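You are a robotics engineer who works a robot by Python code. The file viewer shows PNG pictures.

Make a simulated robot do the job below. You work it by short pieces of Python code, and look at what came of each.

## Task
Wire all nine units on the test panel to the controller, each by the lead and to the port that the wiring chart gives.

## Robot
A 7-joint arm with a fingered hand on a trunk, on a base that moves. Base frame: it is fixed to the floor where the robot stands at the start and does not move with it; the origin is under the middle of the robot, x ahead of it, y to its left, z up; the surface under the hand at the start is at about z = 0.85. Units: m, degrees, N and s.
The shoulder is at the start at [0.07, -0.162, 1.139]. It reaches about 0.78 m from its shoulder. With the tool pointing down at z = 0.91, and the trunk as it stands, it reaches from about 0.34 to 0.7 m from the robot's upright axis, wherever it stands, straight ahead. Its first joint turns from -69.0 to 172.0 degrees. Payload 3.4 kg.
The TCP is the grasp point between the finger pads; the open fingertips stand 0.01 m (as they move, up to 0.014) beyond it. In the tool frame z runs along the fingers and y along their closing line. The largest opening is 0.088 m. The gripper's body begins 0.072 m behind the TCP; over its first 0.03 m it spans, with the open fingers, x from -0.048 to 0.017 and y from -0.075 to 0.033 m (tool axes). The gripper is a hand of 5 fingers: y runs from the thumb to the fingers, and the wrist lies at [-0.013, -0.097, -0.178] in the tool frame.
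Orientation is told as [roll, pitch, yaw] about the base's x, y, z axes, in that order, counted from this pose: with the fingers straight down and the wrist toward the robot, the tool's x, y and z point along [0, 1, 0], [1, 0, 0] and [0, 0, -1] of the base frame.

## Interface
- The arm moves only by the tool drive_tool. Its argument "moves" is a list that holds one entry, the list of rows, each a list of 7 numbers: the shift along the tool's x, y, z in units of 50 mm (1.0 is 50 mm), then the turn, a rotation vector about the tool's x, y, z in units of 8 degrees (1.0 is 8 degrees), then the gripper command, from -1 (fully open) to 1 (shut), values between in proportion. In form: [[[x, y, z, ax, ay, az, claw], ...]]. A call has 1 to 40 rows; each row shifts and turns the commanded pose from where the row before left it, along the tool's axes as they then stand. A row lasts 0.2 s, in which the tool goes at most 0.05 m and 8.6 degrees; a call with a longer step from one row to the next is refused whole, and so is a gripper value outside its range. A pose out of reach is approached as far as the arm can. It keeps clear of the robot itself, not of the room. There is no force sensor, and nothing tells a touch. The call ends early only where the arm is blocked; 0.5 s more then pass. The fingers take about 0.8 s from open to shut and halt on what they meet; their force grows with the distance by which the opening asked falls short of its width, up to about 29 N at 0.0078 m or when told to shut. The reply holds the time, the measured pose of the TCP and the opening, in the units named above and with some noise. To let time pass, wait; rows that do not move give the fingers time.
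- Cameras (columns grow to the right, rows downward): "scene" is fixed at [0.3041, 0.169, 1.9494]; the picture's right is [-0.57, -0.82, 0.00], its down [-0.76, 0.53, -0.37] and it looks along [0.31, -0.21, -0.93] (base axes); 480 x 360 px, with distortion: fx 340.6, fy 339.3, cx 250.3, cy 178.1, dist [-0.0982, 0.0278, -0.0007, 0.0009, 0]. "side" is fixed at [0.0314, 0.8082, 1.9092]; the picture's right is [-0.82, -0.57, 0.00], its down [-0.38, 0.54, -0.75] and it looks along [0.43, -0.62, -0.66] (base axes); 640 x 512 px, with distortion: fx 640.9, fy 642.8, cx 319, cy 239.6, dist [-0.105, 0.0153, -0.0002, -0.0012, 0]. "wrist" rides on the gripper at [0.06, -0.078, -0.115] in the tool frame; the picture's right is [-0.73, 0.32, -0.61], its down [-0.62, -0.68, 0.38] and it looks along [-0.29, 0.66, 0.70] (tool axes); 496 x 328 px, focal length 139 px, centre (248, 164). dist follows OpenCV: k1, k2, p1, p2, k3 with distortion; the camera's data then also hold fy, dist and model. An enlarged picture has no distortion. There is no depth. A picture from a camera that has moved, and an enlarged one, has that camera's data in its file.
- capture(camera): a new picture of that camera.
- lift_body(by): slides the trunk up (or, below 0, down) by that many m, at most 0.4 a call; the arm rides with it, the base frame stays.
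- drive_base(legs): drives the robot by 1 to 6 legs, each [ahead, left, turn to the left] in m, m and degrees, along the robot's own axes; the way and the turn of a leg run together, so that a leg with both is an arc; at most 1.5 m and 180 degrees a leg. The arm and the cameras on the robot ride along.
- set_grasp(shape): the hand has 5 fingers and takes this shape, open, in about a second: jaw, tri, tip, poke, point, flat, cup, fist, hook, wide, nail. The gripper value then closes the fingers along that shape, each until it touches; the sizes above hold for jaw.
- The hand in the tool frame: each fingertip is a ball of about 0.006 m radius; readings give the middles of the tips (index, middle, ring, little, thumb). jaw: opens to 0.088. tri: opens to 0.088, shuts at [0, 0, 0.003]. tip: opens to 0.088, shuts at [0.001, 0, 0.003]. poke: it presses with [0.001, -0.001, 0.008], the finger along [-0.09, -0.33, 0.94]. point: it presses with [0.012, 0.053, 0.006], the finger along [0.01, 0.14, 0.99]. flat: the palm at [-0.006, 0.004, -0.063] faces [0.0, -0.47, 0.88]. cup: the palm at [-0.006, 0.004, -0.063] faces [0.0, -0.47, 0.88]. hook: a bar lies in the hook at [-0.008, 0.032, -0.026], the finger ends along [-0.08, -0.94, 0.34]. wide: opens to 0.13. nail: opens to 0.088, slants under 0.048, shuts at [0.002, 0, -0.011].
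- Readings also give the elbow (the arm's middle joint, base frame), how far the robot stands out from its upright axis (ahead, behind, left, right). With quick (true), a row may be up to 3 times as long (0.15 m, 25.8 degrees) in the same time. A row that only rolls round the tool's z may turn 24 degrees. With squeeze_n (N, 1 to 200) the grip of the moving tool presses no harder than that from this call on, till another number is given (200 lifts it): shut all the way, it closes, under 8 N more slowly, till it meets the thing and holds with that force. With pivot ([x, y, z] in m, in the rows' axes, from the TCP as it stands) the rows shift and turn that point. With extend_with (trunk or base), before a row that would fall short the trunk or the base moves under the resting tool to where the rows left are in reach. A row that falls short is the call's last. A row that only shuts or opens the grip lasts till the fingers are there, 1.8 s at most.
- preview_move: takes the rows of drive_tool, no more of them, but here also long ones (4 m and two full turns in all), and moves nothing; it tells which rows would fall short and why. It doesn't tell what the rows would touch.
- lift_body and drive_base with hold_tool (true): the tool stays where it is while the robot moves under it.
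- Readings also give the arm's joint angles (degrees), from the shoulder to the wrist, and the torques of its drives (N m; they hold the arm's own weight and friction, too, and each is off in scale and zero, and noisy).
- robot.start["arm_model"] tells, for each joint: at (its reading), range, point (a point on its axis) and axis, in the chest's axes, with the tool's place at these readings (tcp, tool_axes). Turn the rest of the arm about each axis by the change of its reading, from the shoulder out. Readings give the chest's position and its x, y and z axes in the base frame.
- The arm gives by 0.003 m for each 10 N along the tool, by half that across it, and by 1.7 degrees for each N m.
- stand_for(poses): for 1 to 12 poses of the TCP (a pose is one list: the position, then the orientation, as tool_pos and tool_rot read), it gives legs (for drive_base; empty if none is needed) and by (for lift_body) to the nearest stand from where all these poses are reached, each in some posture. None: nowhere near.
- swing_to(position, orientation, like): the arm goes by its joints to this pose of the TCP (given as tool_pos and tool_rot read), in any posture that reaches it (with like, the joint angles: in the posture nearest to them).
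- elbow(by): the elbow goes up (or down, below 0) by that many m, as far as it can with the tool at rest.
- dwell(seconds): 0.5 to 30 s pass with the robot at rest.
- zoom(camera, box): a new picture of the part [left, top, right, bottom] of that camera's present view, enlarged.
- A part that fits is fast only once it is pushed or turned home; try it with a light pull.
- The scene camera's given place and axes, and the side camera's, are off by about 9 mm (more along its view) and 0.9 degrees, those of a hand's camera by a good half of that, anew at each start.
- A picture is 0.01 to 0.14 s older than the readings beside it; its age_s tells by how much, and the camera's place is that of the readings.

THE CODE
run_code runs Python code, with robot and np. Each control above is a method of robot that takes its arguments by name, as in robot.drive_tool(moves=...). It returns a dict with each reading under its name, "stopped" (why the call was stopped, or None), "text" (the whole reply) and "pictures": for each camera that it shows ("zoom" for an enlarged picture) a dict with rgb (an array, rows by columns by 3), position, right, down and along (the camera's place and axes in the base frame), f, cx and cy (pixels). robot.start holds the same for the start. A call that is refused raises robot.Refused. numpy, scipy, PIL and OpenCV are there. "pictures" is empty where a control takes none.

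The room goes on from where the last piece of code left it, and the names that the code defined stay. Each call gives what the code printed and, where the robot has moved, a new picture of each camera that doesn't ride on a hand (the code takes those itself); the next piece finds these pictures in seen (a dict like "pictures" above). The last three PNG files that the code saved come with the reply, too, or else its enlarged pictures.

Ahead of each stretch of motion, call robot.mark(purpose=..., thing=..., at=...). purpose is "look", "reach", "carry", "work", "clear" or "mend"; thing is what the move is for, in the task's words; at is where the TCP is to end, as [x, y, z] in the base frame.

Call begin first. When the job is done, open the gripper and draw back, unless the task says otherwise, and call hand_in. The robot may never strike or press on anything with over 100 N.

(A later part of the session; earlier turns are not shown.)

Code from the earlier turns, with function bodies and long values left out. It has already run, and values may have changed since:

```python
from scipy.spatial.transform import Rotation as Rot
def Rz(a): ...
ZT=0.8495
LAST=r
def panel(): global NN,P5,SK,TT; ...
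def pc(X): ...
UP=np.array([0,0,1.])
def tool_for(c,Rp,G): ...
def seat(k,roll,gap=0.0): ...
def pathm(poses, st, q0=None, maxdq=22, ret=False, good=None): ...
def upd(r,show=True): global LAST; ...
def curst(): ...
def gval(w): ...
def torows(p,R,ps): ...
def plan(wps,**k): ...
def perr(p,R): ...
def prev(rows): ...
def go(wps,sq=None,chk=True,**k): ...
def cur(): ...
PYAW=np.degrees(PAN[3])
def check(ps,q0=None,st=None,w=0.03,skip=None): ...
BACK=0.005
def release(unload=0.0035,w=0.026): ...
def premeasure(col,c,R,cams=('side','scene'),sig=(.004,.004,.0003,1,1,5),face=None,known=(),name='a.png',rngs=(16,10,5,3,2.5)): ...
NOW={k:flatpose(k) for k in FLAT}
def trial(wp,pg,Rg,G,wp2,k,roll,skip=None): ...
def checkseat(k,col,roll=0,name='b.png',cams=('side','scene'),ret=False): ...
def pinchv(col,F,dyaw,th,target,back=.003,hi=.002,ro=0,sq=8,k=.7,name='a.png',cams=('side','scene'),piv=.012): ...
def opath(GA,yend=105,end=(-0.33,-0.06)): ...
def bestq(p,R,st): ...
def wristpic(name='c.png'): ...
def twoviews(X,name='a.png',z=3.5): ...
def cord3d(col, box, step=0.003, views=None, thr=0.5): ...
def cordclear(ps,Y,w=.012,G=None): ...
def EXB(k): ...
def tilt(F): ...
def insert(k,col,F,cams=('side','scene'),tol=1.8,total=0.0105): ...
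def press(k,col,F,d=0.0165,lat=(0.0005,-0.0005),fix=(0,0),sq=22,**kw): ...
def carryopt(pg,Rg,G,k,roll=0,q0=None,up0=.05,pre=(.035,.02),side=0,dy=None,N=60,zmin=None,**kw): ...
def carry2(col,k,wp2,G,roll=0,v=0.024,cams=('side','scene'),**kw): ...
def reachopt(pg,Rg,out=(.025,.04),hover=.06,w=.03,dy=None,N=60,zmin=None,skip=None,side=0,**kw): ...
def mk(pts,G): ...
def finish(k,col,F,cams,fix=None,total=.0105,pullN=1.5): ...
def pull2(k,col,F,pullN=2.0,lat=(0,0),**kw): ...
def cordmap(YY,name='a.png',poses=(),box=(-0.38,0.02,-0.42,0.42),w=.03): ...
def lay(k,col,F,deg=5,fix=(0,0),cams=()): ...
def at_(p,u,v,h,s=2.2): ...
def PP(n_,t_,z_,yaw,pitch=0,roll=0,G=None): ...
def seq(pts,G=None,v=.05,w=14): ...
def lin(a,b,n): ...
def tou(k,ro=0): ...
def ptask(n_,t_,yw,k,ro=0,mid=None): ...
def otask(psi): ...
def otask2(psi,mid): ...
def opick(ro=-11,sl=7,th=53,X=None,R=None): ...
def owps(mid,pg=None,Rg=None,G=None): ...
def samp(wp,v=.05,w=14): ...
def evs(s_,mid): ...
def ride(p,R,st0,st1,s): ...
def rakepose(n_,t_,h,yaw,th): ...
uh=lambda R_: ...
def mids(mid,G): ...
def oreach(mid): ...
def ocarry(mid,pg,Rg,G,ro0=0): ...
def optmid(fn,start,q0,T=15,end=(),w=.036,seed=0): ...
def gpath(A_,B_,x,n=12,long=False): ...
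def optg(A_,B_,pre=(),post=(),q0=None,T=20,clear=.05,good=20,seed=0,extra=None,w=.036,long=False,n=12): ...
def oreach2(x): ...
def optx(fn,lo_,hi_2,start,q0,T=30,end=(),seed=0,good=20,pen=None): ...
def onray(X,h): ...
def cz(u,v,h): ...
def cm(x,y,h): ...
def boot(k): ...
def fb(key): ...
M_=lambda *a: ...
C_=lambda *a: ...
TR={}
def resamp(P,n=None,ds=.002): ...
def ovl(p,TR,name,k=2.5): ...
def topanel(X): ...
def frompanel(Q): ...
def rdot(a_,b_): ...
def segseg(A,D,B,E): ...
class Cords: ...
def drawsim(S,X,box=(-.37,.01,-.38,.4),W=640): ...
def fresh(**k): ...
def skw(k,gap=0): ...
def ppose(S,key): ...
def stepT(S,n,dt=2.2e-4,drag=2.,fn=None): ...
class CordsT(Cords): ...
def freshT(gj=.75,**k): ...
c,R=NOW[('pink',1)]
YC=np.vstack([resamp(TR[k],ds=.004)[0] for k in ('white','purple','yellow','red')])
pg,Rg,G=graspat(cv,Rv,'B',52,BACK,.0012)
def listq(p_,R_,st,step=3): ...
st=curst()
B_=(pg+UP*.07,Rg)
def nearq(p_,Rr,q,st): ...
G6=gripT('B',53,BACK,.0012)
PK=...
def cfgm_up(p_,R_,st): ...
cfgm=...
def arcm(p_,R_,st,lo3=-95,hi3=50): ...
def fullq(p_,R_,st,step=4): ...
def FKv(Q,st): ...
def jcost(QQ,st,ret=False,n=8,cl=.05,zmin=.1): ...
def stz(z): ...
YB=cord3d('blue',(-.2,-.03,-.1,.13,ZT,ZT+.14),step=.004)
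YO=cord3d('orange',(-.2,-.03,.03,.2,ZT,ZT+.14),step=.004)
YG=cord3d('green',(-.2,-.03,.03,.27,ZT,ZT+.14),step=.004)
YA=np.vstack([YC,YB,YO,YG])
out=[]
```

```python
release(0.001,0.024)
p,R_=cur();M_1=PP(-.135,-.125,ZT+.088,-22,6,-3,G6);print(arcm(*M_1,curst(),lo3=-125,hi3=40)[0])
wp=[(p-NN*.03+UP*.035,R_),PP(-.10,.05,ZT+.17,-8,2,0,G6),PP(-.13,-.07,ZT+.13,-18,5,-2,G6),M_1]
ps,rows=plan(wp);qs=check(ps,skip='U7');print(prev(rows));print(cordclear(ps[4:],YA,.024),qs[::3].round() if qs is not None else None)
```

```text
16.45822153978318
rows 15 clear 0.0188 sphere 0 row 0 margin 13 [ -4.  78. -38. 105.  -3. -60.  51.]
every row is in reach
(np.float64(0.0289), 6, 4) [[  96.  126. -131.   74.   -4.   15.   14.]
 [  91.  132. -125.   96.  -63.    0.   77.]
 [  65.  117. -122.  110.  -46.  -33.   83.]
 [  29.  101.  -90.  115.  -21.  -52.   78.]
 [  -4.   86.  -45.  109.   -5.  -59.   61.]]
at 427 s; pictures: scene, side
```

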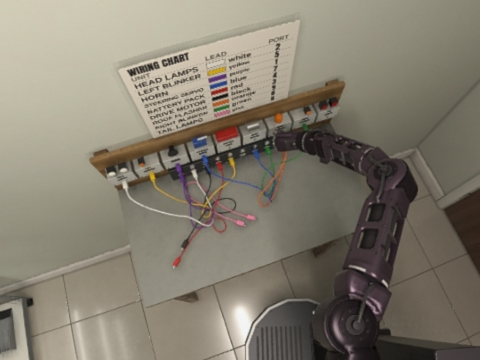

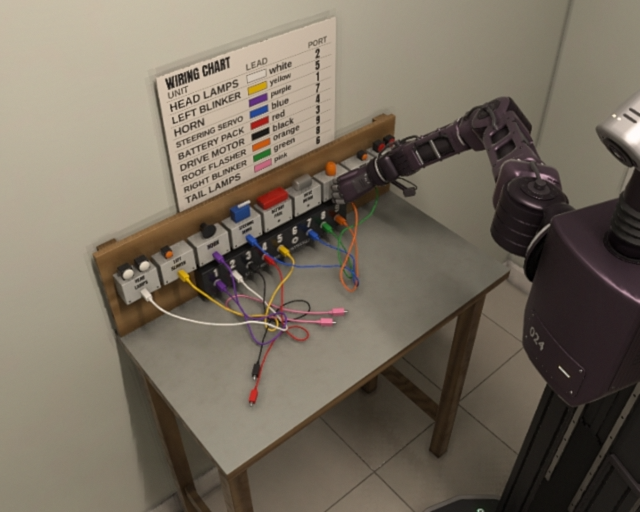

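```python
for nm,mid in dict(direct=[],left=[PP(-.15,-.16,ZT+.1,10,0,-10,G6)],left2=[PP(-.14,-.18,ZT+.1,-10,0,-30,G6)],up=[PP(-.14,-.16,ZT+.12,-20,-20,0,G6)]).items():
    w2=wp+mid+[PP(-.18,-.08,ZT+.1,-70,0,0,G6),B_,(pg,Rg)];ps2,rows2=plan(w2,v=.04,w=8);print(nm,len(rows2),prev(rows2)[:330])
```

```text
direct 25 would fall short: row 14, 15, 16, 17, 18 (row 14: joint 3, 6 at its end (1 is at the shoulder); short by 0.009 m and 6.0 degrees; another posture of the arm reaches the last pose; with extend_with the robot looks for a place from which the rows are in reach)
left 32 would fall short: row 19, 20, 21, 22, 23, 24, 25, 26, 27, 28 (row 19: joint 3, 6 at its end (1 is at the shoulder); short by 0.004 m and 4.0 degrees; another posture of the arm reaches the last pose; with extend_with the robot looks for a place from which the rows are in reach)
left2 30 would fall short: row 19, 20, 21, 22, 23, 24, 25, 26 (row 19: joint 3, 6 at its end (1 is at the shoulder); short by 0.012 m and 7.0 degrees; another posture of the arm reaches the last pose; with extend_with the robot looks for a place from which the rows are in reach)
up 28 would fall short: row 13 (row 13: joint 6 at its end (1 is at the shoulder); short by 0.012 m and 7.0 degrees; another posture of the arm reaches the last pose; with extend_with the robot looks for a place from which the rows are in reach)
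at 427 s; pictures: scene, side
```

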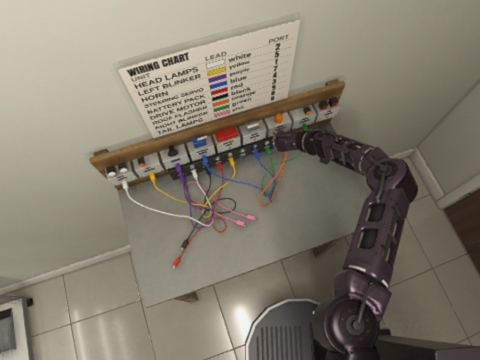

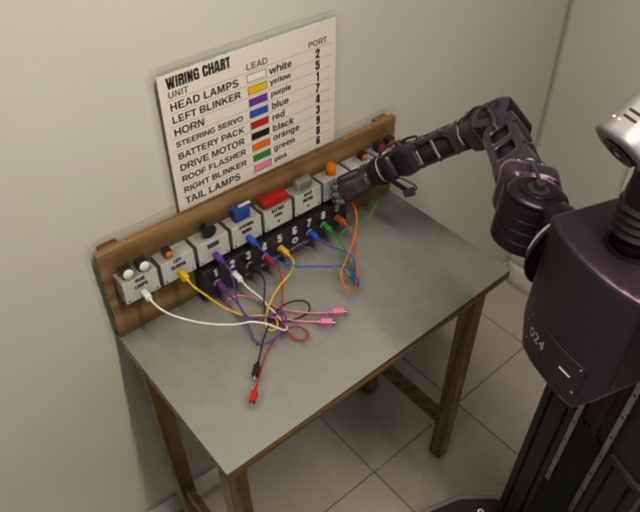

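```python
robot.mark(purpose='reach',thing='plug of the pink lead',at=[float(a) for a in pg])
ok=go(wp);print(ok,LAST['elbow'],arcm(*cur(),curst(),lo3=-125,hi3=40)[0])
F=checkseat('U7','orange',80,name='a.png')
fullq(*cur(),curst(),3)
```

```text
t 432.8 stop None pos [0.6474, 0.1026, 0.9446] rot [-46.8, 3.0, 53.3] w 0.0278 q [61.3, 81.5, -113.1, 105.3, -2.1, -61.2, 66.6] base [0.0154, 0.0888, 56.1] chest z 1.3246
err n,t,z mm [-0.18 -1.29  0.23] rot [0.14 0.18 0.04]
True [0.4724, -0.0657, 1.2803] 14.48475449263816
U7 orange front [-0.1   0.01 -0.11] rpy [78.3 -0.2 -0.4] [71, 69]
0 -99 -99 -99 -99 [  3   4  47 105  -2 -55 -61] [-0.52  0.01  1.02]
3 -99 -99 -99 -99 [ 10  -2  55 105  -1 -55 -74] [-0.53 -0.03  1.02]
6 -99 -99 -99 -99 [ 18  -6  64 105   0 -55 -86] [-0.54 -0.07  1.03]
9 -99 -99 -99 -99 [ 26 -10  73 105   1 -55 -99] [-0.55 -0.11  1.05]
12 -99 -99 -99 -99 [  35  -11   83  105    2  -55 -111] [-0.54 -0.14  1.07]
15 11 -14 -145 -145 [  44  -12   93  105    2  -56 -123] [-0.53 -0.17  1.1 ]
18 12 -13 -146 -146 [  52  -11  103  105    3  -56 -136] [-0.52 -0.2   1.13]
21 15 -13 -149 -149 [  61   -8  112  105    3  -56 -148] [-0.5  -0.22  1.16]
24 12 -12 -153 -153 [  69   -4  121  105    4  -57 -160] [-0.47 -0.23  1.2 ]
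27 0 -12 -38 -38 [  76    1  130  105    4  -58 -172] [-0.45 -0.23  1.23]
30 -4 -12 -32 -32 [ 82   7 138 105   4 -58 176] [-0.42 -0.23  1.26]
33 2 -13 -26 -26 [ 88  14 145 105   3 -59 164] [-0.39 -0.21  1.29]
36 -4 -13 -21 -21 [ 93  21 151 105   3 -60 152] [-0.36 -0.19  1.31]
39 -11 -13 -17 -17 [ 97  29 158 105   3 -60 141] [-0.33 -0.16  1.33]
42 -17 -17 -14 -14 [100  38 164 105   2 -61 129] [-0.31 -0.13  1.34]
45 -24 -24 -11 -15 [103  46 171 105   1 -61 117] [-0.29 -0.09  1.34]
48 -31 -31 -10 -15 [104  55 178 105   1 -61 106] [-0.27 -0.05  1.34]
51 -26 -26 -11 -16 [ 103   64 -173  105    0  -61   94] [-0.26 -0.01  1.33]
54 -13 -15 -16 -16 [  98   72 -160  105   -1  -61   82] [-0.26  0.03  1.31]
57 14 -15 -36 -36 [  78   80 -133  105   -1  -61   71] [-0.26  0.07  1.29]
60 20 -14 -90 -90 [ 24  82 -71 105  -2 -61  59] [-0.27  0.1   1.26]
63 21 -13 -4 -13 [-10  76 -29 105  -3 -60  47] [-0.29  0.12  1.23]
66 21 -13 -21 -21 [-20  67 -12 105  -3 -60  35] [-0.31  0.14  1.2 ]
69 22 -13 -32 -32 [-22  59  -1 105  -3 -59  24] [-0.33  0.15  1.16]
72 23 -12 -27 -27 [-21  50   6 105  -4 -58  12] [-0.36  0.16  1.13]
75 23 -12 -20 -20 [-19  41  13 105  -4 -58   0] [-0.39  0.15  1.1 ]
78 24 -12 -14 -14 [-16  33  19 105  -4 -57 -12] [-0.42  0.14  1.07]
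81 25 -13 -8 -13 [-12  25  26 105  -3 -56 -24] [-0.45  0.12  1.05]
84 25 -13 -16 -16 [ -8  17  32 105  -3 -56 -37] [-0.47  0.09  1.03]
87 25 -14 -23 -23 [ -3  10  39 105  -2 -56 -49] [-0.5   0.05  1.02]
at 433 s; pictures: scene, side, a.png
```

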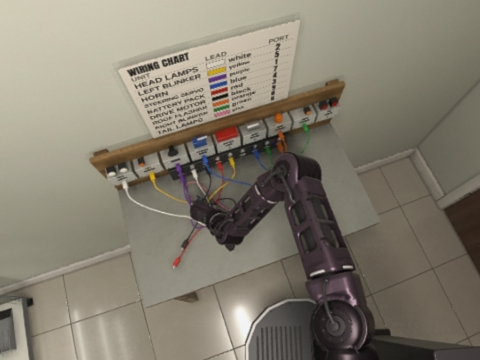

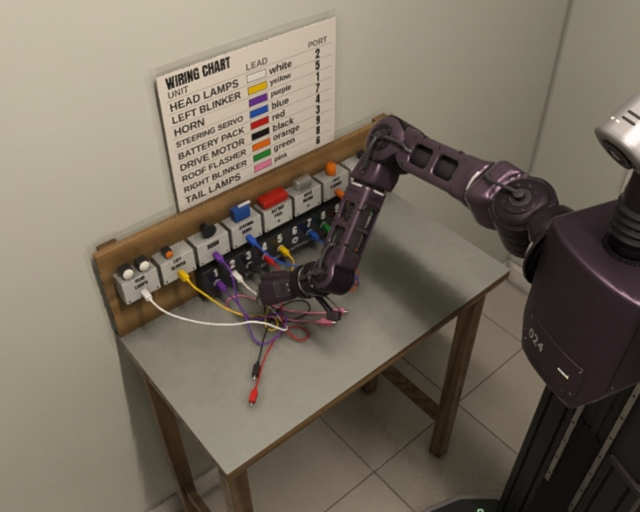

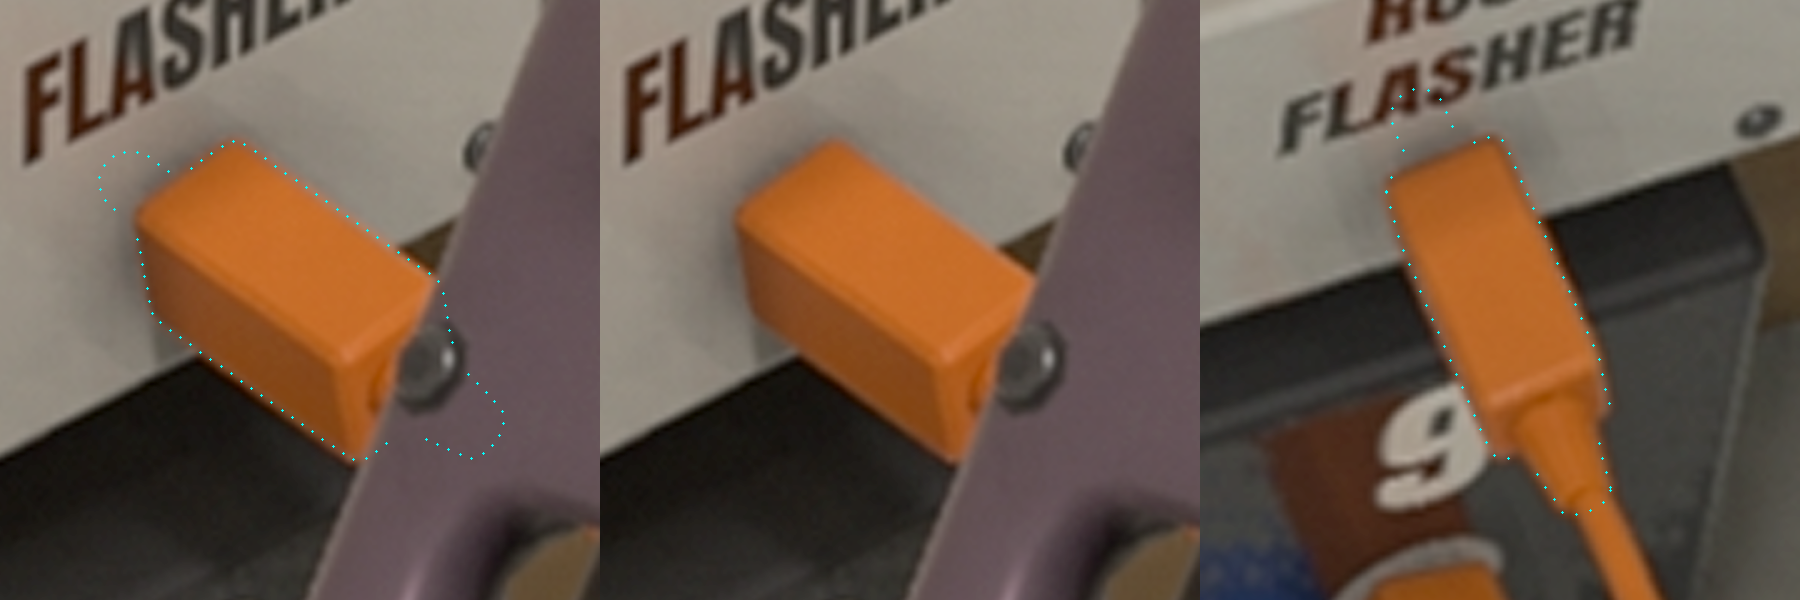

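```python
p,R_=cur();st=curst();Q,m=cfgm(p,R_,st);B_=(pg+UP*.06,Rg)
for i in (75,81,87):
    o=optg((p,R_),B_,post=[(pg,Rg)],q0=Q[0,i],T=14,clear=.045,n=8,extra=lambda mid:600*max(0,.02-cordclear([(a_,b_,0) for a_,b_ in mid[:-1]],YA[::3],.024)[0]))
    print(i,len(o))
    for e in o[:1]:
        print(np.round(e[0],1),e[1],e[2].round(2),e[3:]);P=samp([(p,R_)]+gpath((p,R_),B_,e[2],8)+[(pg,Rg)],v=.04,w=10);print(pathm(P,st,q0=Q[0,i],maxdq=24,ret=True,good=20)[1].round());print([pc(a_[0]).round(2).tolist() for a_ in P])
    globals()['o%d'%i]=o
```

```text
75 158
11.3 19.144958289526635 [ 0.04  0.02 -0.03  0.02 -0.05  0.03  0.64 -1.8  18.59 26.2  18.41  2.12] (np.float64(0.24189836576373805), np.float64(0.04341986348243724), 15)
[[ -17.   36.   17.  105.   -4.  -57.   -8.]
 [ -11.   22.   33.   98.    3.  -50.  -32.]
 [   7.    8.   52.   96.    2.  -58.  -55.]
 [  31.   -0.   75.   94.  -11.  -62.  -75.]
 [  43.   -1.   84.   93.  -25.  -62.  -75.]
 [  50.   -1.   87.   91.  -39.  -61.  -68.]
 [  54.   -0.   88.   88.  -52.  -62.  -56.]
 [  58.   -1.   89.   85.  -65.  -61.  -44.]
 [  60.   -1.   91.   82.  -78.  -60.  -32.]
 [  59.   -2.   91.   80.  -88.  -61.  -18.]
 [  60.   -3.   94.   77. -101.  -59.   -4.]
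 [  60.   -4.   98.   76. -113.  -56.   11.]
 [  60.   -4.  103.   74. -126.  -56.   27.]
 [  56.   -2.  105.   66. -132.  -59.   39.]
 [  54.    3.  110.   54. -138.  -61.   49.]]
[[-0.14, -0.13, 0.95], [-0.12, -0.11, 0.92], [-0.11, -0.11, 0.92], [-0.12, -0.11, 0.92], [-0.12, -0.12, 0.93], [-0.13, -0.12, 0.94], [-0.14, -0.12, 0.94], [-0.15, -0.12, 0.95], [-0.16, -0.11, 0.95], [-0.17, -0.1, 0.95], [-0.18, -0.09, 0.94], [-0.19, -0.07, 0.94], [-0.2, -0.06, 0.93], [-0.21, -0.05, 0.9], [-0.21, -0.05, 0.86]]
81 173
10.0 16.68233265868875 [ 0.04 -0.01  0.    0.01  0.01  0.04 -8.91  4.07 15.61 16.85 13.42 12.83] (np.float64(0.22885239769214294), np.float64(0.04733993522860189), 13)
[[  -6.   15.   35.  105.   -3.  -56.  -41.]
 [  11.    7.   48.  100.   -9.  -64.  -63.]
 [  32.   -3.   69.  101.  -23.  -64.  -81.]
 [  44.   -6.   80.  102.  -35.  -61.  -83.]
 [  67.   -6.  104.  101.  -48.  -43.  -94.]
 [  70.   -6.  106.  100.  -61.  -37.  -78.]
 [  69.   -6.  106.   98.  -76.  -36.  -57.]
 [  70.   -6.  109.   94.  -95.  -32.  -34.]
 [  69.   -6.  110.   90. -112.  -36.  -10.]
 [  64.   -6.  107.   84. -121.  -43.   10.]
 [  60.   -5.  103.   77. -127.  -53.   26.]
 [  54.   -2.  101.   66. -128.  -61.   37.]
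 [  50.    2.  103.   54. -130.  -63.   46.]]
[[-0.14, -0.13, 0.95], [-0.12, -0.12, 0.95], [-0.12, -0.11, 0.96], [-0.13, -0.09, 0.97], [-0.14, -0.08, 0.97], [-0.15, -0.07, 0.97], [-0.17, -0.07, 0.97], [-0.18, -0.06, 0.96], [-0.19, -0.05, 0.95], [-0.2, -0.05, 0.94], [-0.2, -0.05, 0.93], [-0.21, -0.05, 0.9], [-0.21, -0.05, 0.86]]
87 204
10.0 16.68233265868875 [ 0.04 -0.01  0.    0.01  0.01  0.04 -8.91  4.07 15.61 16.85 13.42 12.83] (np.float64(0.22885239769214294), np.float64(0.04733993522860189), 13)
[[  -3.   10.   39.  105.   -2.  -56.  -49.]
 [  11.    7.   48.  100.   -9.  -64.  -63.]
 [  32.   -3.   69.  101.  -23.  -64.  -81.]
 [  44.   -6.   80.  102.  -35.  -61.  -83.]
 [  67.   -6.  104.  101.  -48.  -43.  -94.]
 [  70.   -6.  106.  100.  -61.  -37.  -78.]
 [  69.   -6.  106.   98.  -76.  -36.  -57.]
 [  70.   -6.  109.   94.  -95.  -32.  -34.]
 [  69.   -6.  110.   90. -112.  -36.  -10.]
 [  64.   -6.  107.   84. -121.  -43.   10.]
 [  60.   -5.  103.   77. -127.  -53.   26.]
 [  54.   -2.  101.   66. -128.  -61.   37.]
 [  50.    2.  103.   54. -130.  -63.   46.]]
[[-0.14, -0.13, 0.95], [-0.12, -0.12, 0.95], [-0.12, -0.11, 0.96], [-0.13, -0.09, 0.97], [-0.14, -0.08, 0.97], [-0.15, -0.07, 0.97], [-0.17, -0.07, 0.97], [-0.18, -0.06, 0.96], [-0.19, -0.05, 0.95], [-0.2, -0.05, 0.94], [-0.2, -0.05, 0.93], [-0.21, -0.05, 0.9], [-0.21, -0.05, 0.86]]
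at 433 s; pictures: none, as the robot has not moved
```

```python
p0,R0=cur();r=upd(robot.elbow(by=-0.25));print(r['text'][:300]);print(pc(np.array(LAST['elbow'])).round(3));perr(p0,R0)
```

```text
t 435.5 stop None pos [0.6476, 0.1009, 0.9452] rot [-46.8, 3.0, 53.3] w 0.0278 q [-22.3, 50.2, 6.5, 105.5, -3.8, -58.5, 12.4] base [0.0154, 0.0888, 56.1] chest z 1.3241
t: 435.5
tool_pos: [0.6476, 0.1009, 0.9452]
tool_rot: [-46.8, 3.0, 53.3]
width: 0.0278
shape: tip
fingertips: [[0.0013, 0.0176, 0.0026], [-0.0075, -0.0038, -0.0403], [-0.0212, -0.006, -0.0461], [-0.0307, -0.0068, -0.0518], [0.0004, -0.0194, 0.0023]]
joint angles: [-22.3, 50.2, 6.5, 105.5, -3.8, -58.
[-0.353  0.158  1.134]
err n,t,z mm [-0.33  1.97 -0.05] rot [-0.03  0.02 -0.08]
at 436 s; pictures: scene, side
```

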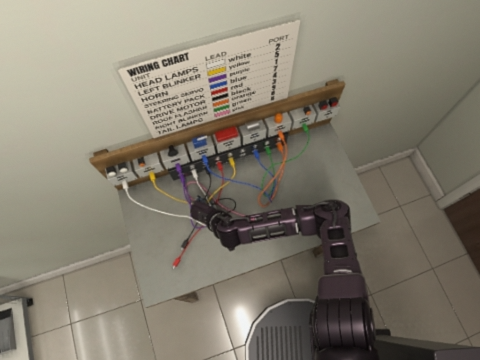

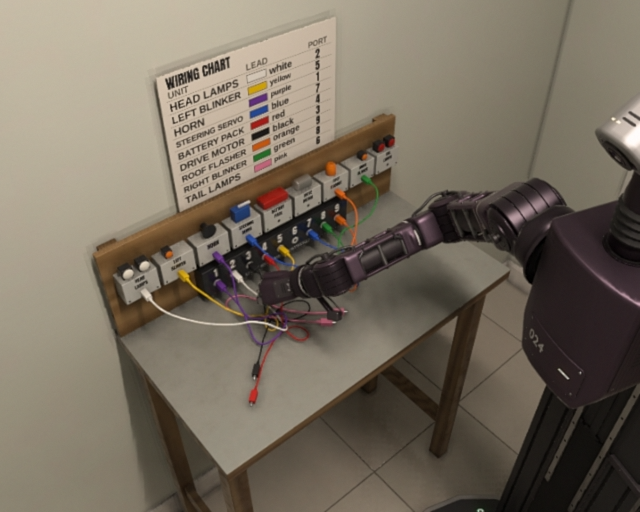

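```python
print(r['text'][-400:])
p,R_=cur();q0=np.array(LAST['joint angles'])
o=optg((p,R_),B_,post=[(pg,Rg)],q0=q0,T=25,clear=.045,n=8,extra=lambda mid:600*max(0,.02-cordclear([(a_,b_,0) for a_,b_ in mid[:-1]],YA[::3],.024)[0]))
print(len(o));good_=[];seen_x=[]
for e in o:
    if any(np.abs((e[2]-x)/np.r_[[.05]*6,[18]*6]).max()<.5 for x in seen_x):continue
    seen_x.append(e[2]);w2=gpath((p,R_),B_,e[2],8)+[(pg,Rg)];ps2,rows2=plan(w2,v=.03,w=7);t=prev(rows2);print(round(e[0],1),round(e[1]),len(rows2),t[:130])
    if t.startswith('every'):good_.append(e)
    if len(seen_x)>14 or len(good_)>3:break
```

```text
torques: [1.83, 7.53, 4.68, 2.59, -0.56, 0.11, -0.01]
elbow: [0.3669, -0.1193, 1.1337]
out of reach, approached as far as the arm can: row 1
trunk travel left (down, up): [-0.811, 0.129]
robot x, y, heading: [0.0154, 0.0888, 56.1]
stands out: [0.404, 0.261, 0.261, 0.528]
chest position: [0.0185, 0.085, 1.3241]
chest axes: [[0.5567, 0.8307, 0.0003], [-0.8307, 0.5567, 0.002], [0.0015, -0.0014, 1.0]]
364
10.5 20 21 every row is in reach
10.1 20 22 every row is in reach
9.8 21 22 every row is in reach
9.6 20 21 every row is in reach
at 436 s; pictures: scene, side
```

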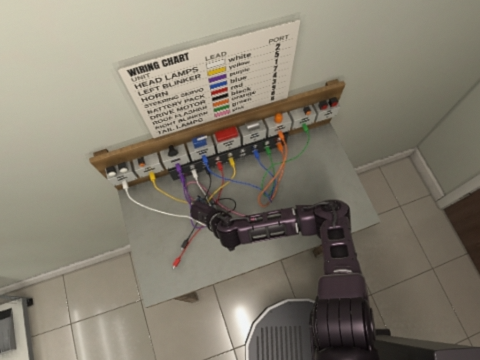

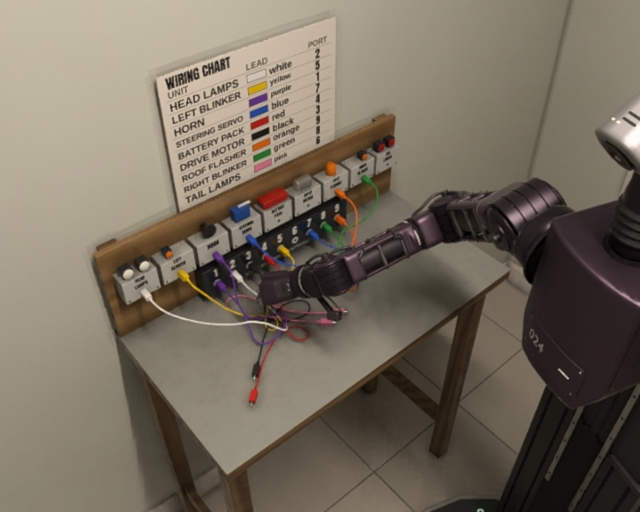

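```python
YP=resamp(TR['pink'],ds=.002)[0];c0,R0=NOW[('pink',0)];YP0=np.vstack([YP[-60:]]+[c0+R0[:,0]*s for s in np.linspace(-.022,.013,12)])
for w_ in (.02,.022,.024):print(w_,cordclear([(pg,Rg,0)],YP0,w_))
e=good_[0];wpR=[(*a_,gval(.022)) for a_ in gpath((p,R_),B_,e[2],8)]+[(pg+UP*.02,Rg)];ps,rows=plan(wpR);qs=check(ps+[(pg,Rg,0)]);print(cordclear(ps,YA,.024),e[2].round(2))
YT=np.vstack([YB,YO,YG,resamp(TR['yellow'],ds=.004)[0]])[::2]
for ro in (-10,0):
    C=carryopt(pg,Rg,G,'P6',ro,q0=qs[-1],up0=.045,pre=(.04,.05),N=70,extra=lambda mid:300*max(0,.012-cordclear([(a_,b_,0) for a_,b_ in mid[:-1]],YT,.012,G)[0]));print(len(C))
    for wp2,x in C[:2]:
        print(ro,trial(wpR,pg,Rg,G,wp2,'P6',ro),x.round(3))
    globals()['C%d'%abs(ro)]=C
```

```text
0.02 (np.float64(0.0044), 0, 0)
0.022 (np.float64(0.0034), 0, 0)
0.024 (np.float64(0.0025), 0, 0)
rows 22 clear 0.0019 sphere 0 row 21 margin 17 [  50.    2.  103.   54. -130.  -63.   45.]
(np.float64(0.0246), 17, 20) [  0.     0.01   0.08   0.09  -0.06   0.06  15.2  -20.63   4.51   9.59   6.06  11.04]
best [16.814 22.497  0.037  0.184] [ 0.038  0.006  0.014  0.592 14.272  0.    -0.006  0.01 ]
63
rows 21 clear 0.0219 sphere 0 row 20 margin 17 [  51.   -1.   98.   61. -125.  -64.   40.]
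every row is in reach
rows 24 clear 0.0093 sphere 10 row 23 margin 20 [  -7.   29.   69.   66.   57.  -51. -126.]
24 every row is in reach
-10 True [ 0.038  0.006  0.014  0.592 14.272  0.    -0.006  0.01 ]
rows 21 clear 0.0219 sphere 0 row 20 margin 17 [  51.   -1.   98.   61. -125.  -64.   40.]
every row is in reach
rows 24 clear 0.0093 sphere 10 row 23 margin 20 [  -7.   29.   69.   66.   57.  -51. -126.]
24 every row is in reach
-10 True [ 0.033 -0.004  0.023  0.443 13.17   0.    -0.004  0.013]
best [16.421 22.493  0.032  0.193] [ 0.059  0.013  0.015  3.615  9.445  0.    -0.002  0.01 ]
61
rows 21 clear 0.0219 sphere 0 row 20 margin 17 [  51.   -1.   98.   61. -125.  -64.   40.]
every row is in reach
rows 24 clear 0.0108 sphere 5 row 23 margin 20 [  -6.   29.   74.   60.   68.  -53. -135.]
24 every row is in reach
0 True [ 0.059  0.013  0.015  3.615  9.445  0.    -0.002  0.01 ]
rows 21 clear 0.0219 sphere 0 row 20 margin 17 [  51.   -1.   98.   61. -125.  -64.   40.]
every row is in reach
rows 24 clear 0.0108 sphere 5 row 23 margin 20 [  -6.   29.   74.   60.   68.  -53. -135.]
24 every row is in reach
0 True [ 0.048  0.001  0.033  2.298 11.847  0.    -0.009  0.013]
at 436 s; pictures: scene, side
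```

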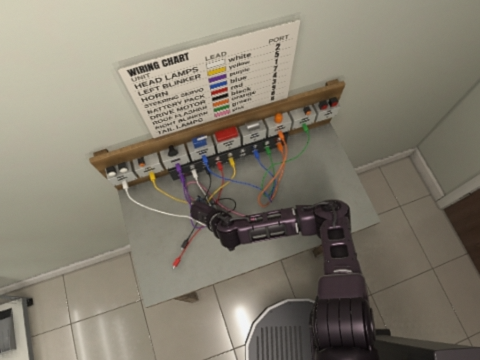

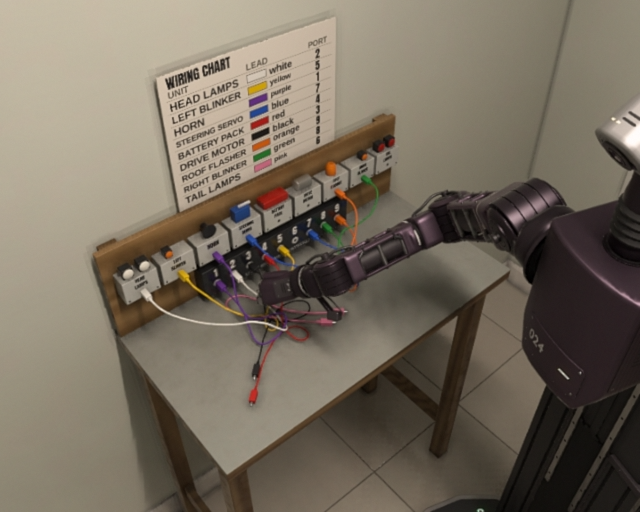

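```python
wpR=[(*a_,gval(.020)) for a_ in gpath((p,R_),B_,e[2],8)]+[(pg+UP*.02,Rg)]
robot.mark(purpose='reach',thing='plug of the pink lead',at=[float(a) for a in pg])
if go(wpR):F=premeasure('pink',c,R)
```

```text
t 440.1 stop None pos [0.5587, 0.0383, 0.8803] rot [-52.0, -0.1, -40.1] w 0.0201 q [38.5, -0.8, 75.9, 61.5, -101.6, -75.8, 34.2] base [0.0154, 0.0888, 56.1] chest z 1.3257
err n,t,z mm [-0.73  0.96 -2.04] rot [0.03 0.01 0.26]
cam shift [-0.46 -0.54 -0.14] sd [0.29 0.28 0.69] face [(0, None)]
plug [('wrist', 86, 0.39), ('side', 61, 0.25), ('scene', 74, 0.27)] sd [0.08 0.09 0.17 0.75 0.26 0.34]
plug moved mm [ 0.   0.  -0.1] turned [-0.1  3.9  0.5]
at 440 s; pictures: scene, side, a.png
```

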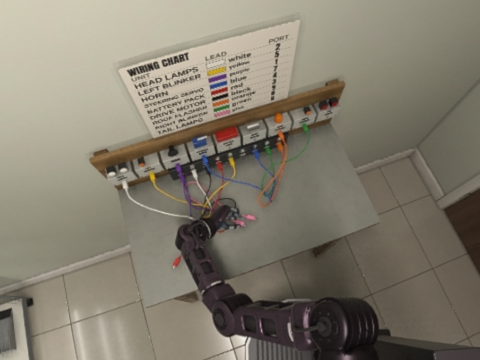

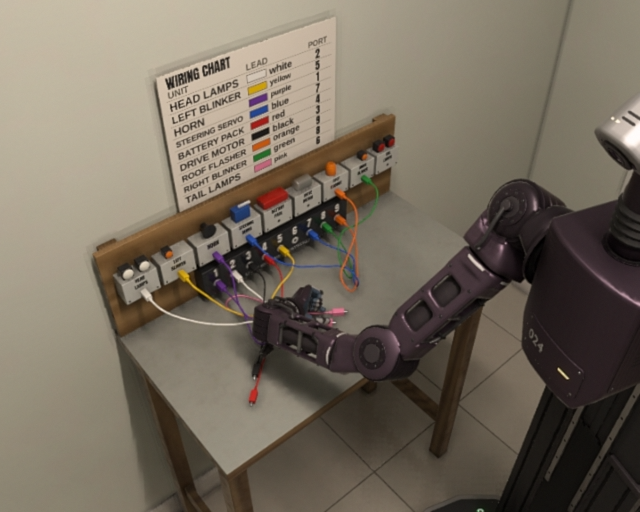

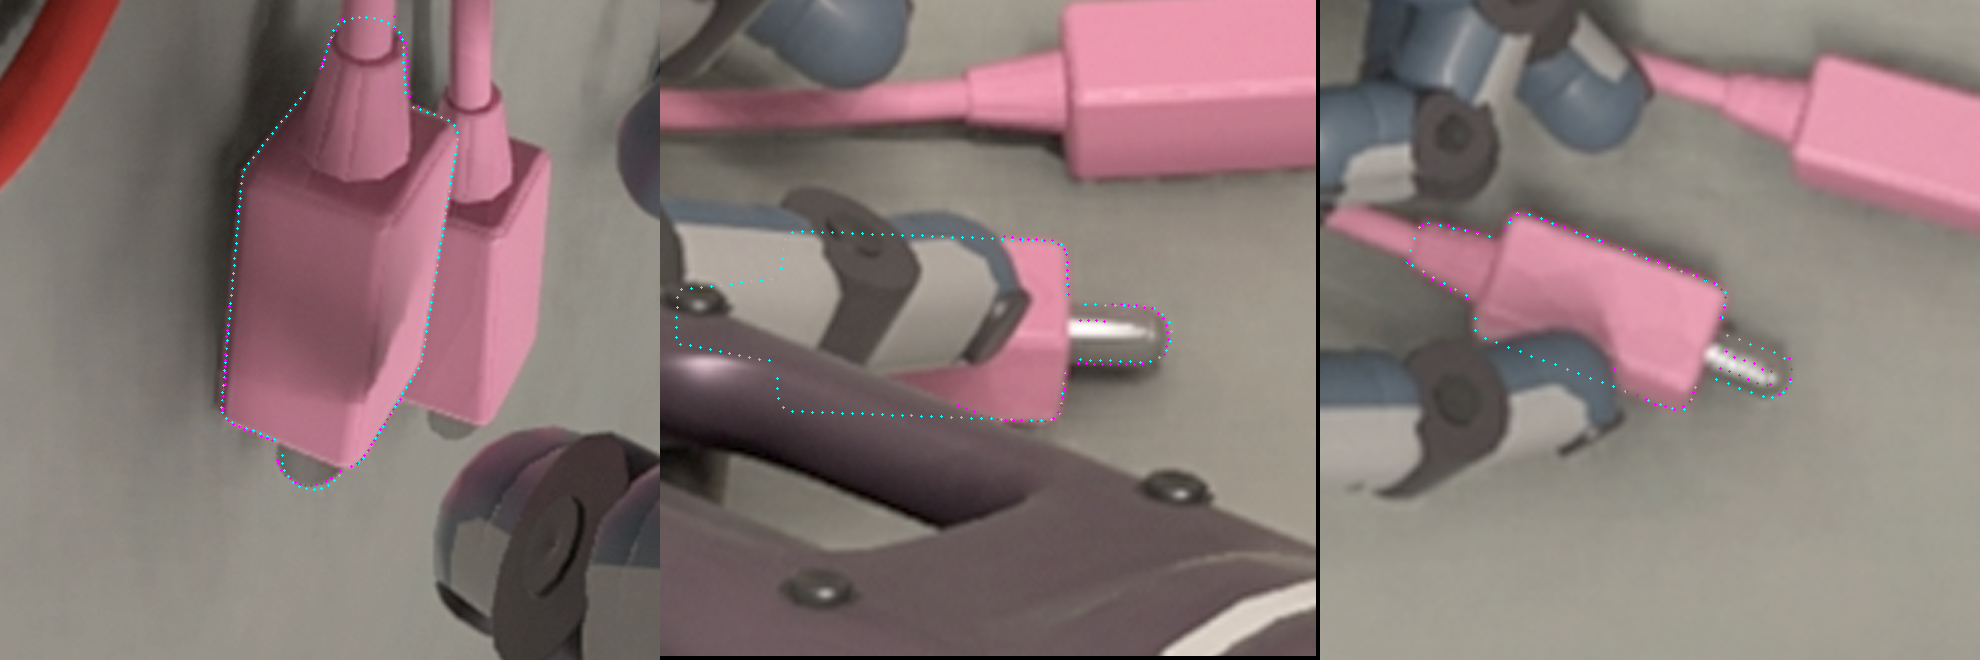

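```python
pg,Rg,G,F2=pinchv('pink',F,15,52,wpR[-1],back=BACK,hi=.0012,piv=.005)
print(pc(F2['c']).round(4),Rot.from_matrix(Rz(-PYAW)@F2['R']).as_euler('xyz',degrees=True).round(1))
```

```text
t 443.1 stop None pos [0.5608, 0.0425, 0.8604] rot [-52.0, -0.1, -39.9] w 0.0117 q [41.1, 1.0, 82.7, 54.4, -108.7, -72.6, 40.2] base [0.0154, 0.0888, 56.1] chest z 1.3248
tips [0.0007, 0.0111, 0.0032] [0.0003, -0.01, 0.0024]
  guess score 181 yaw -122.6 [-0.2114 -0.0406  0.8602]
  guess score 180 yaw -122.7 [-0.2115 -0.0406  0.8602]
  guess score 179 yaw -122.8 [-0.2115 -0.0406  0.8602]
in hand vs usual mm [1.6 1.1 0.4] turned [-0.8  4.9 -7.7]
[-0.2114 -0.0406  0.8602] [  -0.8    5.  -122.6]
at 443 s; pictures: scene, side, a.png
```

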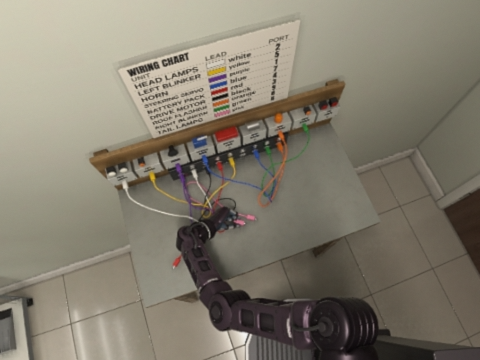

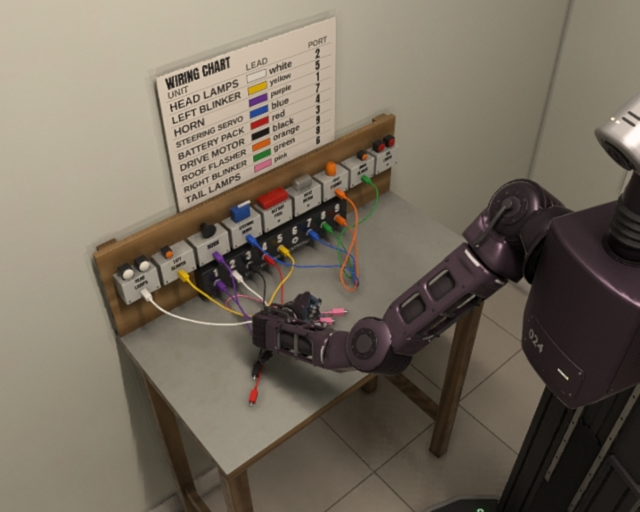

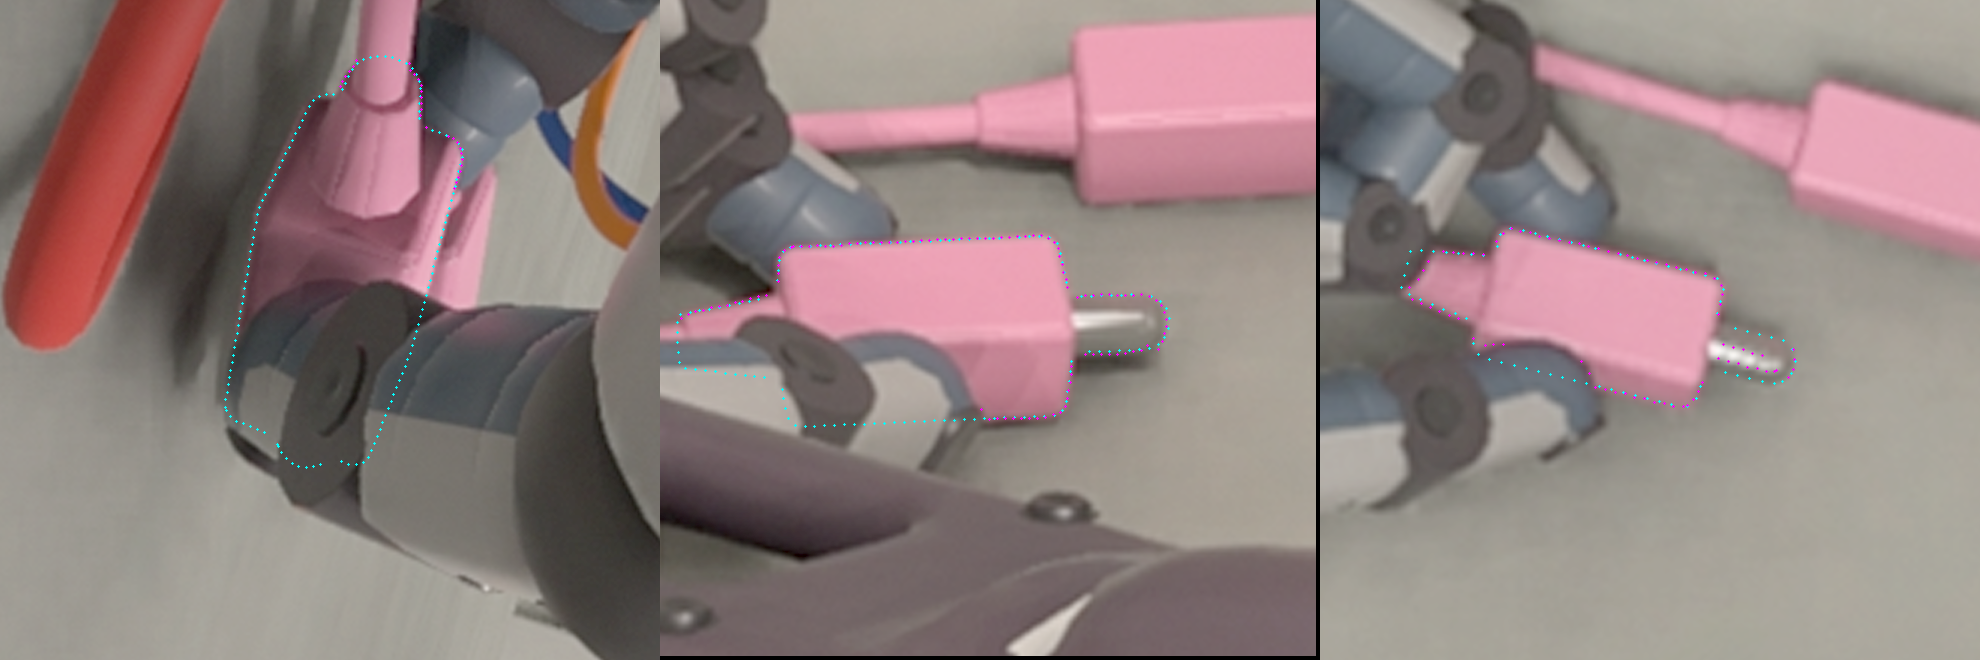

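```python
q0=np.array(LAST['joint angles'])
def showc(C,k,ro,Y,n=3):
    for wp2,x in C[:n]:
        ps,rows=plan(wp2,v=.024);check(ps+[(*tool_for(*seat(k,ro,0),G),1)],w=.012);print(prev(rows+torows(*ps[-1][:2],[(*tool_for(*seat(k,ro,-.003),G),1)]))[:120],x.round(3),[int(cordclear([a_],Y,.012,G)[0]*1e3) for a_ in ps],cordclear(ps,Y,.012,G))
for ro in (-10,-3):
    C=carryopt(pg,Rg,G,'P6',ro,q0=q0,up0=.045,pre=(.03,.05),N=90,extra=lambda mid:300*max(0,.012-cordclear([(a_,b_,0) for a_,b_ in mid[:-1]],YT,.012,G)[0]));showc(C,'P6',ro,YT,2);globals()['C%d'%abs(ro)]=C
cordmap(dict(blue=YB,orange=YO,green=YG,yellow=resamp(TR['yellow'],ds=.004)[0]),'a.png',poses=[tool_for(*seat('P6',-10,.019),G)],box=(-.3,.02,-.15,.3),w=.012)
```

```text
best [15.911 21.039  0.041  0.186] [ 0.041  0.015  0.029 -0.105 11.669  0.    -0.     0.004]
rows 25 clear 0.0108 sphere 5 row 24 margin 20 [ -10.   31.   69.   61.   70.  -53. -142.]
every row is in reach [ 0.041  0.015  0.029 -0.105 11.669  0.    -0.     0.004] [53, 63, 50, 34, 24, 26, 21, 21, 24, 26, 29, 27, 25, 20, 16, 12, 12, 8, 0, -4, -13, -31, -29, -27] (np.float64(-0.0315), 18, 21)
rows 25 clear 0.0108 sphere 5 row 24 margin 20 [ -10.   31.   69.   61.   70.  -53. -142.]
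every row is in reach [ 0.039  0.009  0.028  1.802 12.016  0.     0.     0.005] [53, 64, 50, 35, 26, 28, 21, 19, 22, 24, 27, 30, 27, 24, 18, 13, 11, 10, 1, -4, -13, -31, -29, -27] (np.float64(-0.0314), 18, 21)
best [15.212 21.072  0.038  0.184] [ 0.023 -0.004  0.02   8.543 21.76   0.    -0.007 -0.003]
rows 26 clear 0.0088 sphere 6 row 25 margin 20 [ -10.   32.   71.   56.   80.  -54. -148.]
every row is in reach [ 0.023 -0.004  0.02   8.543 21.76   0.    -0.007 -0.003] [52, 63, 55, 45, 37, 33, 26, 21, 17, 17, 21, 24, 26, 24, 18, 12, 10, 10, 2, -5, -7, -16, -26, -33, -33] (np.float64(-0.0339), 19, 23)
rows 25 clear 0.0088 sphere 6 row 24 margin 20 [  -8.   31.   74.   56.   77.  -56. -149.]
every row is in reach [ 0.018  0.003  0.027  7.638 18.888  0.    -0.009 -0.002] [53, 64, 53, 42, 31, 25, 30, 27, 25, 26, 26, 24, 20, 18, 13, 10, 11, 3, -4, -6, -14, -25, -34, -33] (np.float64(-0.034), 19, 22)
at 443 s; pictures: scene, side, a.png
```

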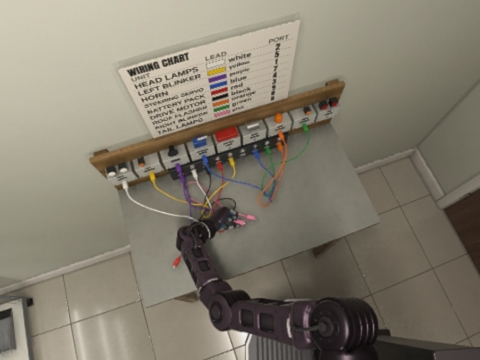

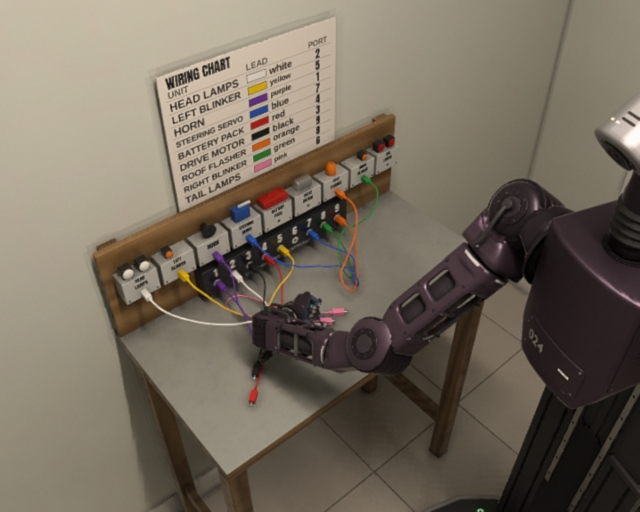

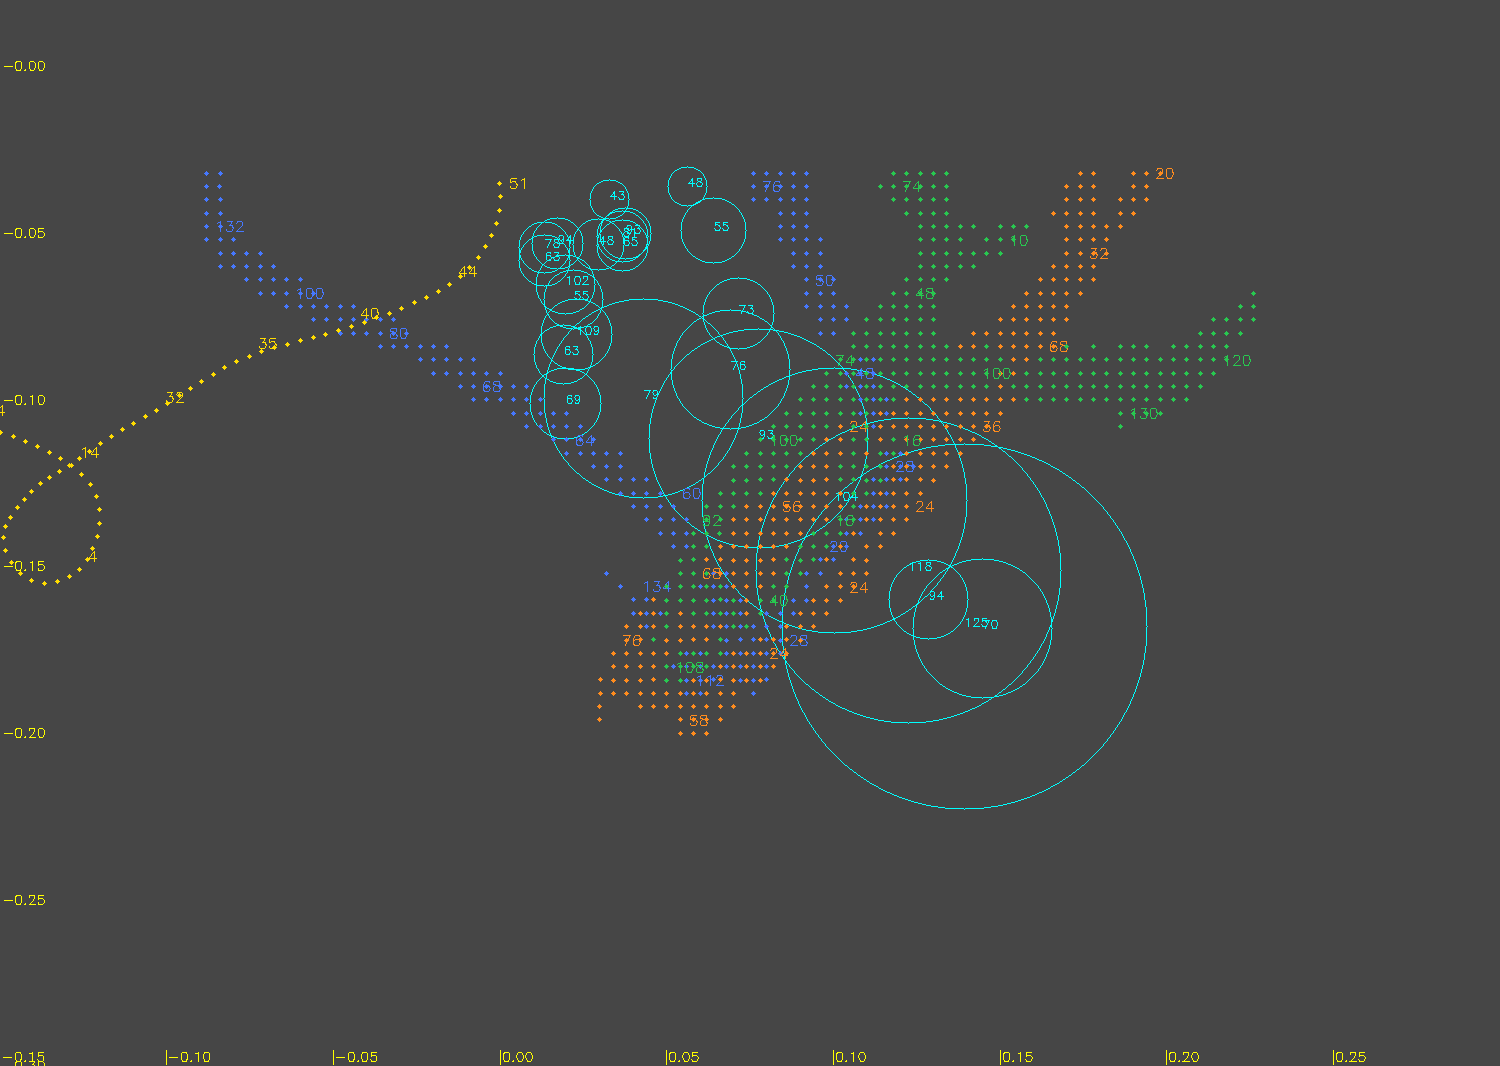

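```python
F=carry2('pink','P6',C10[0][0],G,-10)
```

```text
rows 24 clear 0.0142 sphere 10 row 23 margin 20 [ -11.   26.   70.   68.   68.  -54. -139.]
t 448.3 stop None pos [0.699, -0.0913, 0.9067] rot [-55.9, 9.8, 82.6] w 0.0122 q [-12.7, 26.3, 69.0, 68.7, 69.0, -52.7, -138.7] base [0.0154, 0.0888, 56.1] chest z 1.3251
err n,t,z mm [-0.81  0.71  0.27] rot [-0.12 -0.22  0.  ]
cam shift [0.43 0.26 0.88] sd [0.25 0.26 0.2 ] face [(329, 0.15), (251, 0.13), (277, 0.11)]
plug [('wrist', 77, 0.51), ('side', 27, 0.33), ('scene', 21, 0.14), ('wrist', 51, 0.4), ('wrist', 35, 0.36)] sd [0.15 0.1  0.09 0.6  0.3  0.54]
tip rel. socket n,t,z mm [-10.89   2.43   1.83] roll,pitch,yaw [-10.9  -2.   -1.8]
in hand moved mm [-0.42  0.22 -0.94] turned [-0.8 -1.4 -2. ] tips [0.0007, 0.0111, 0.0032] [0.0014, -0.0098, 0.0029]
at 449 s; pictures: scene, side, a.png
```

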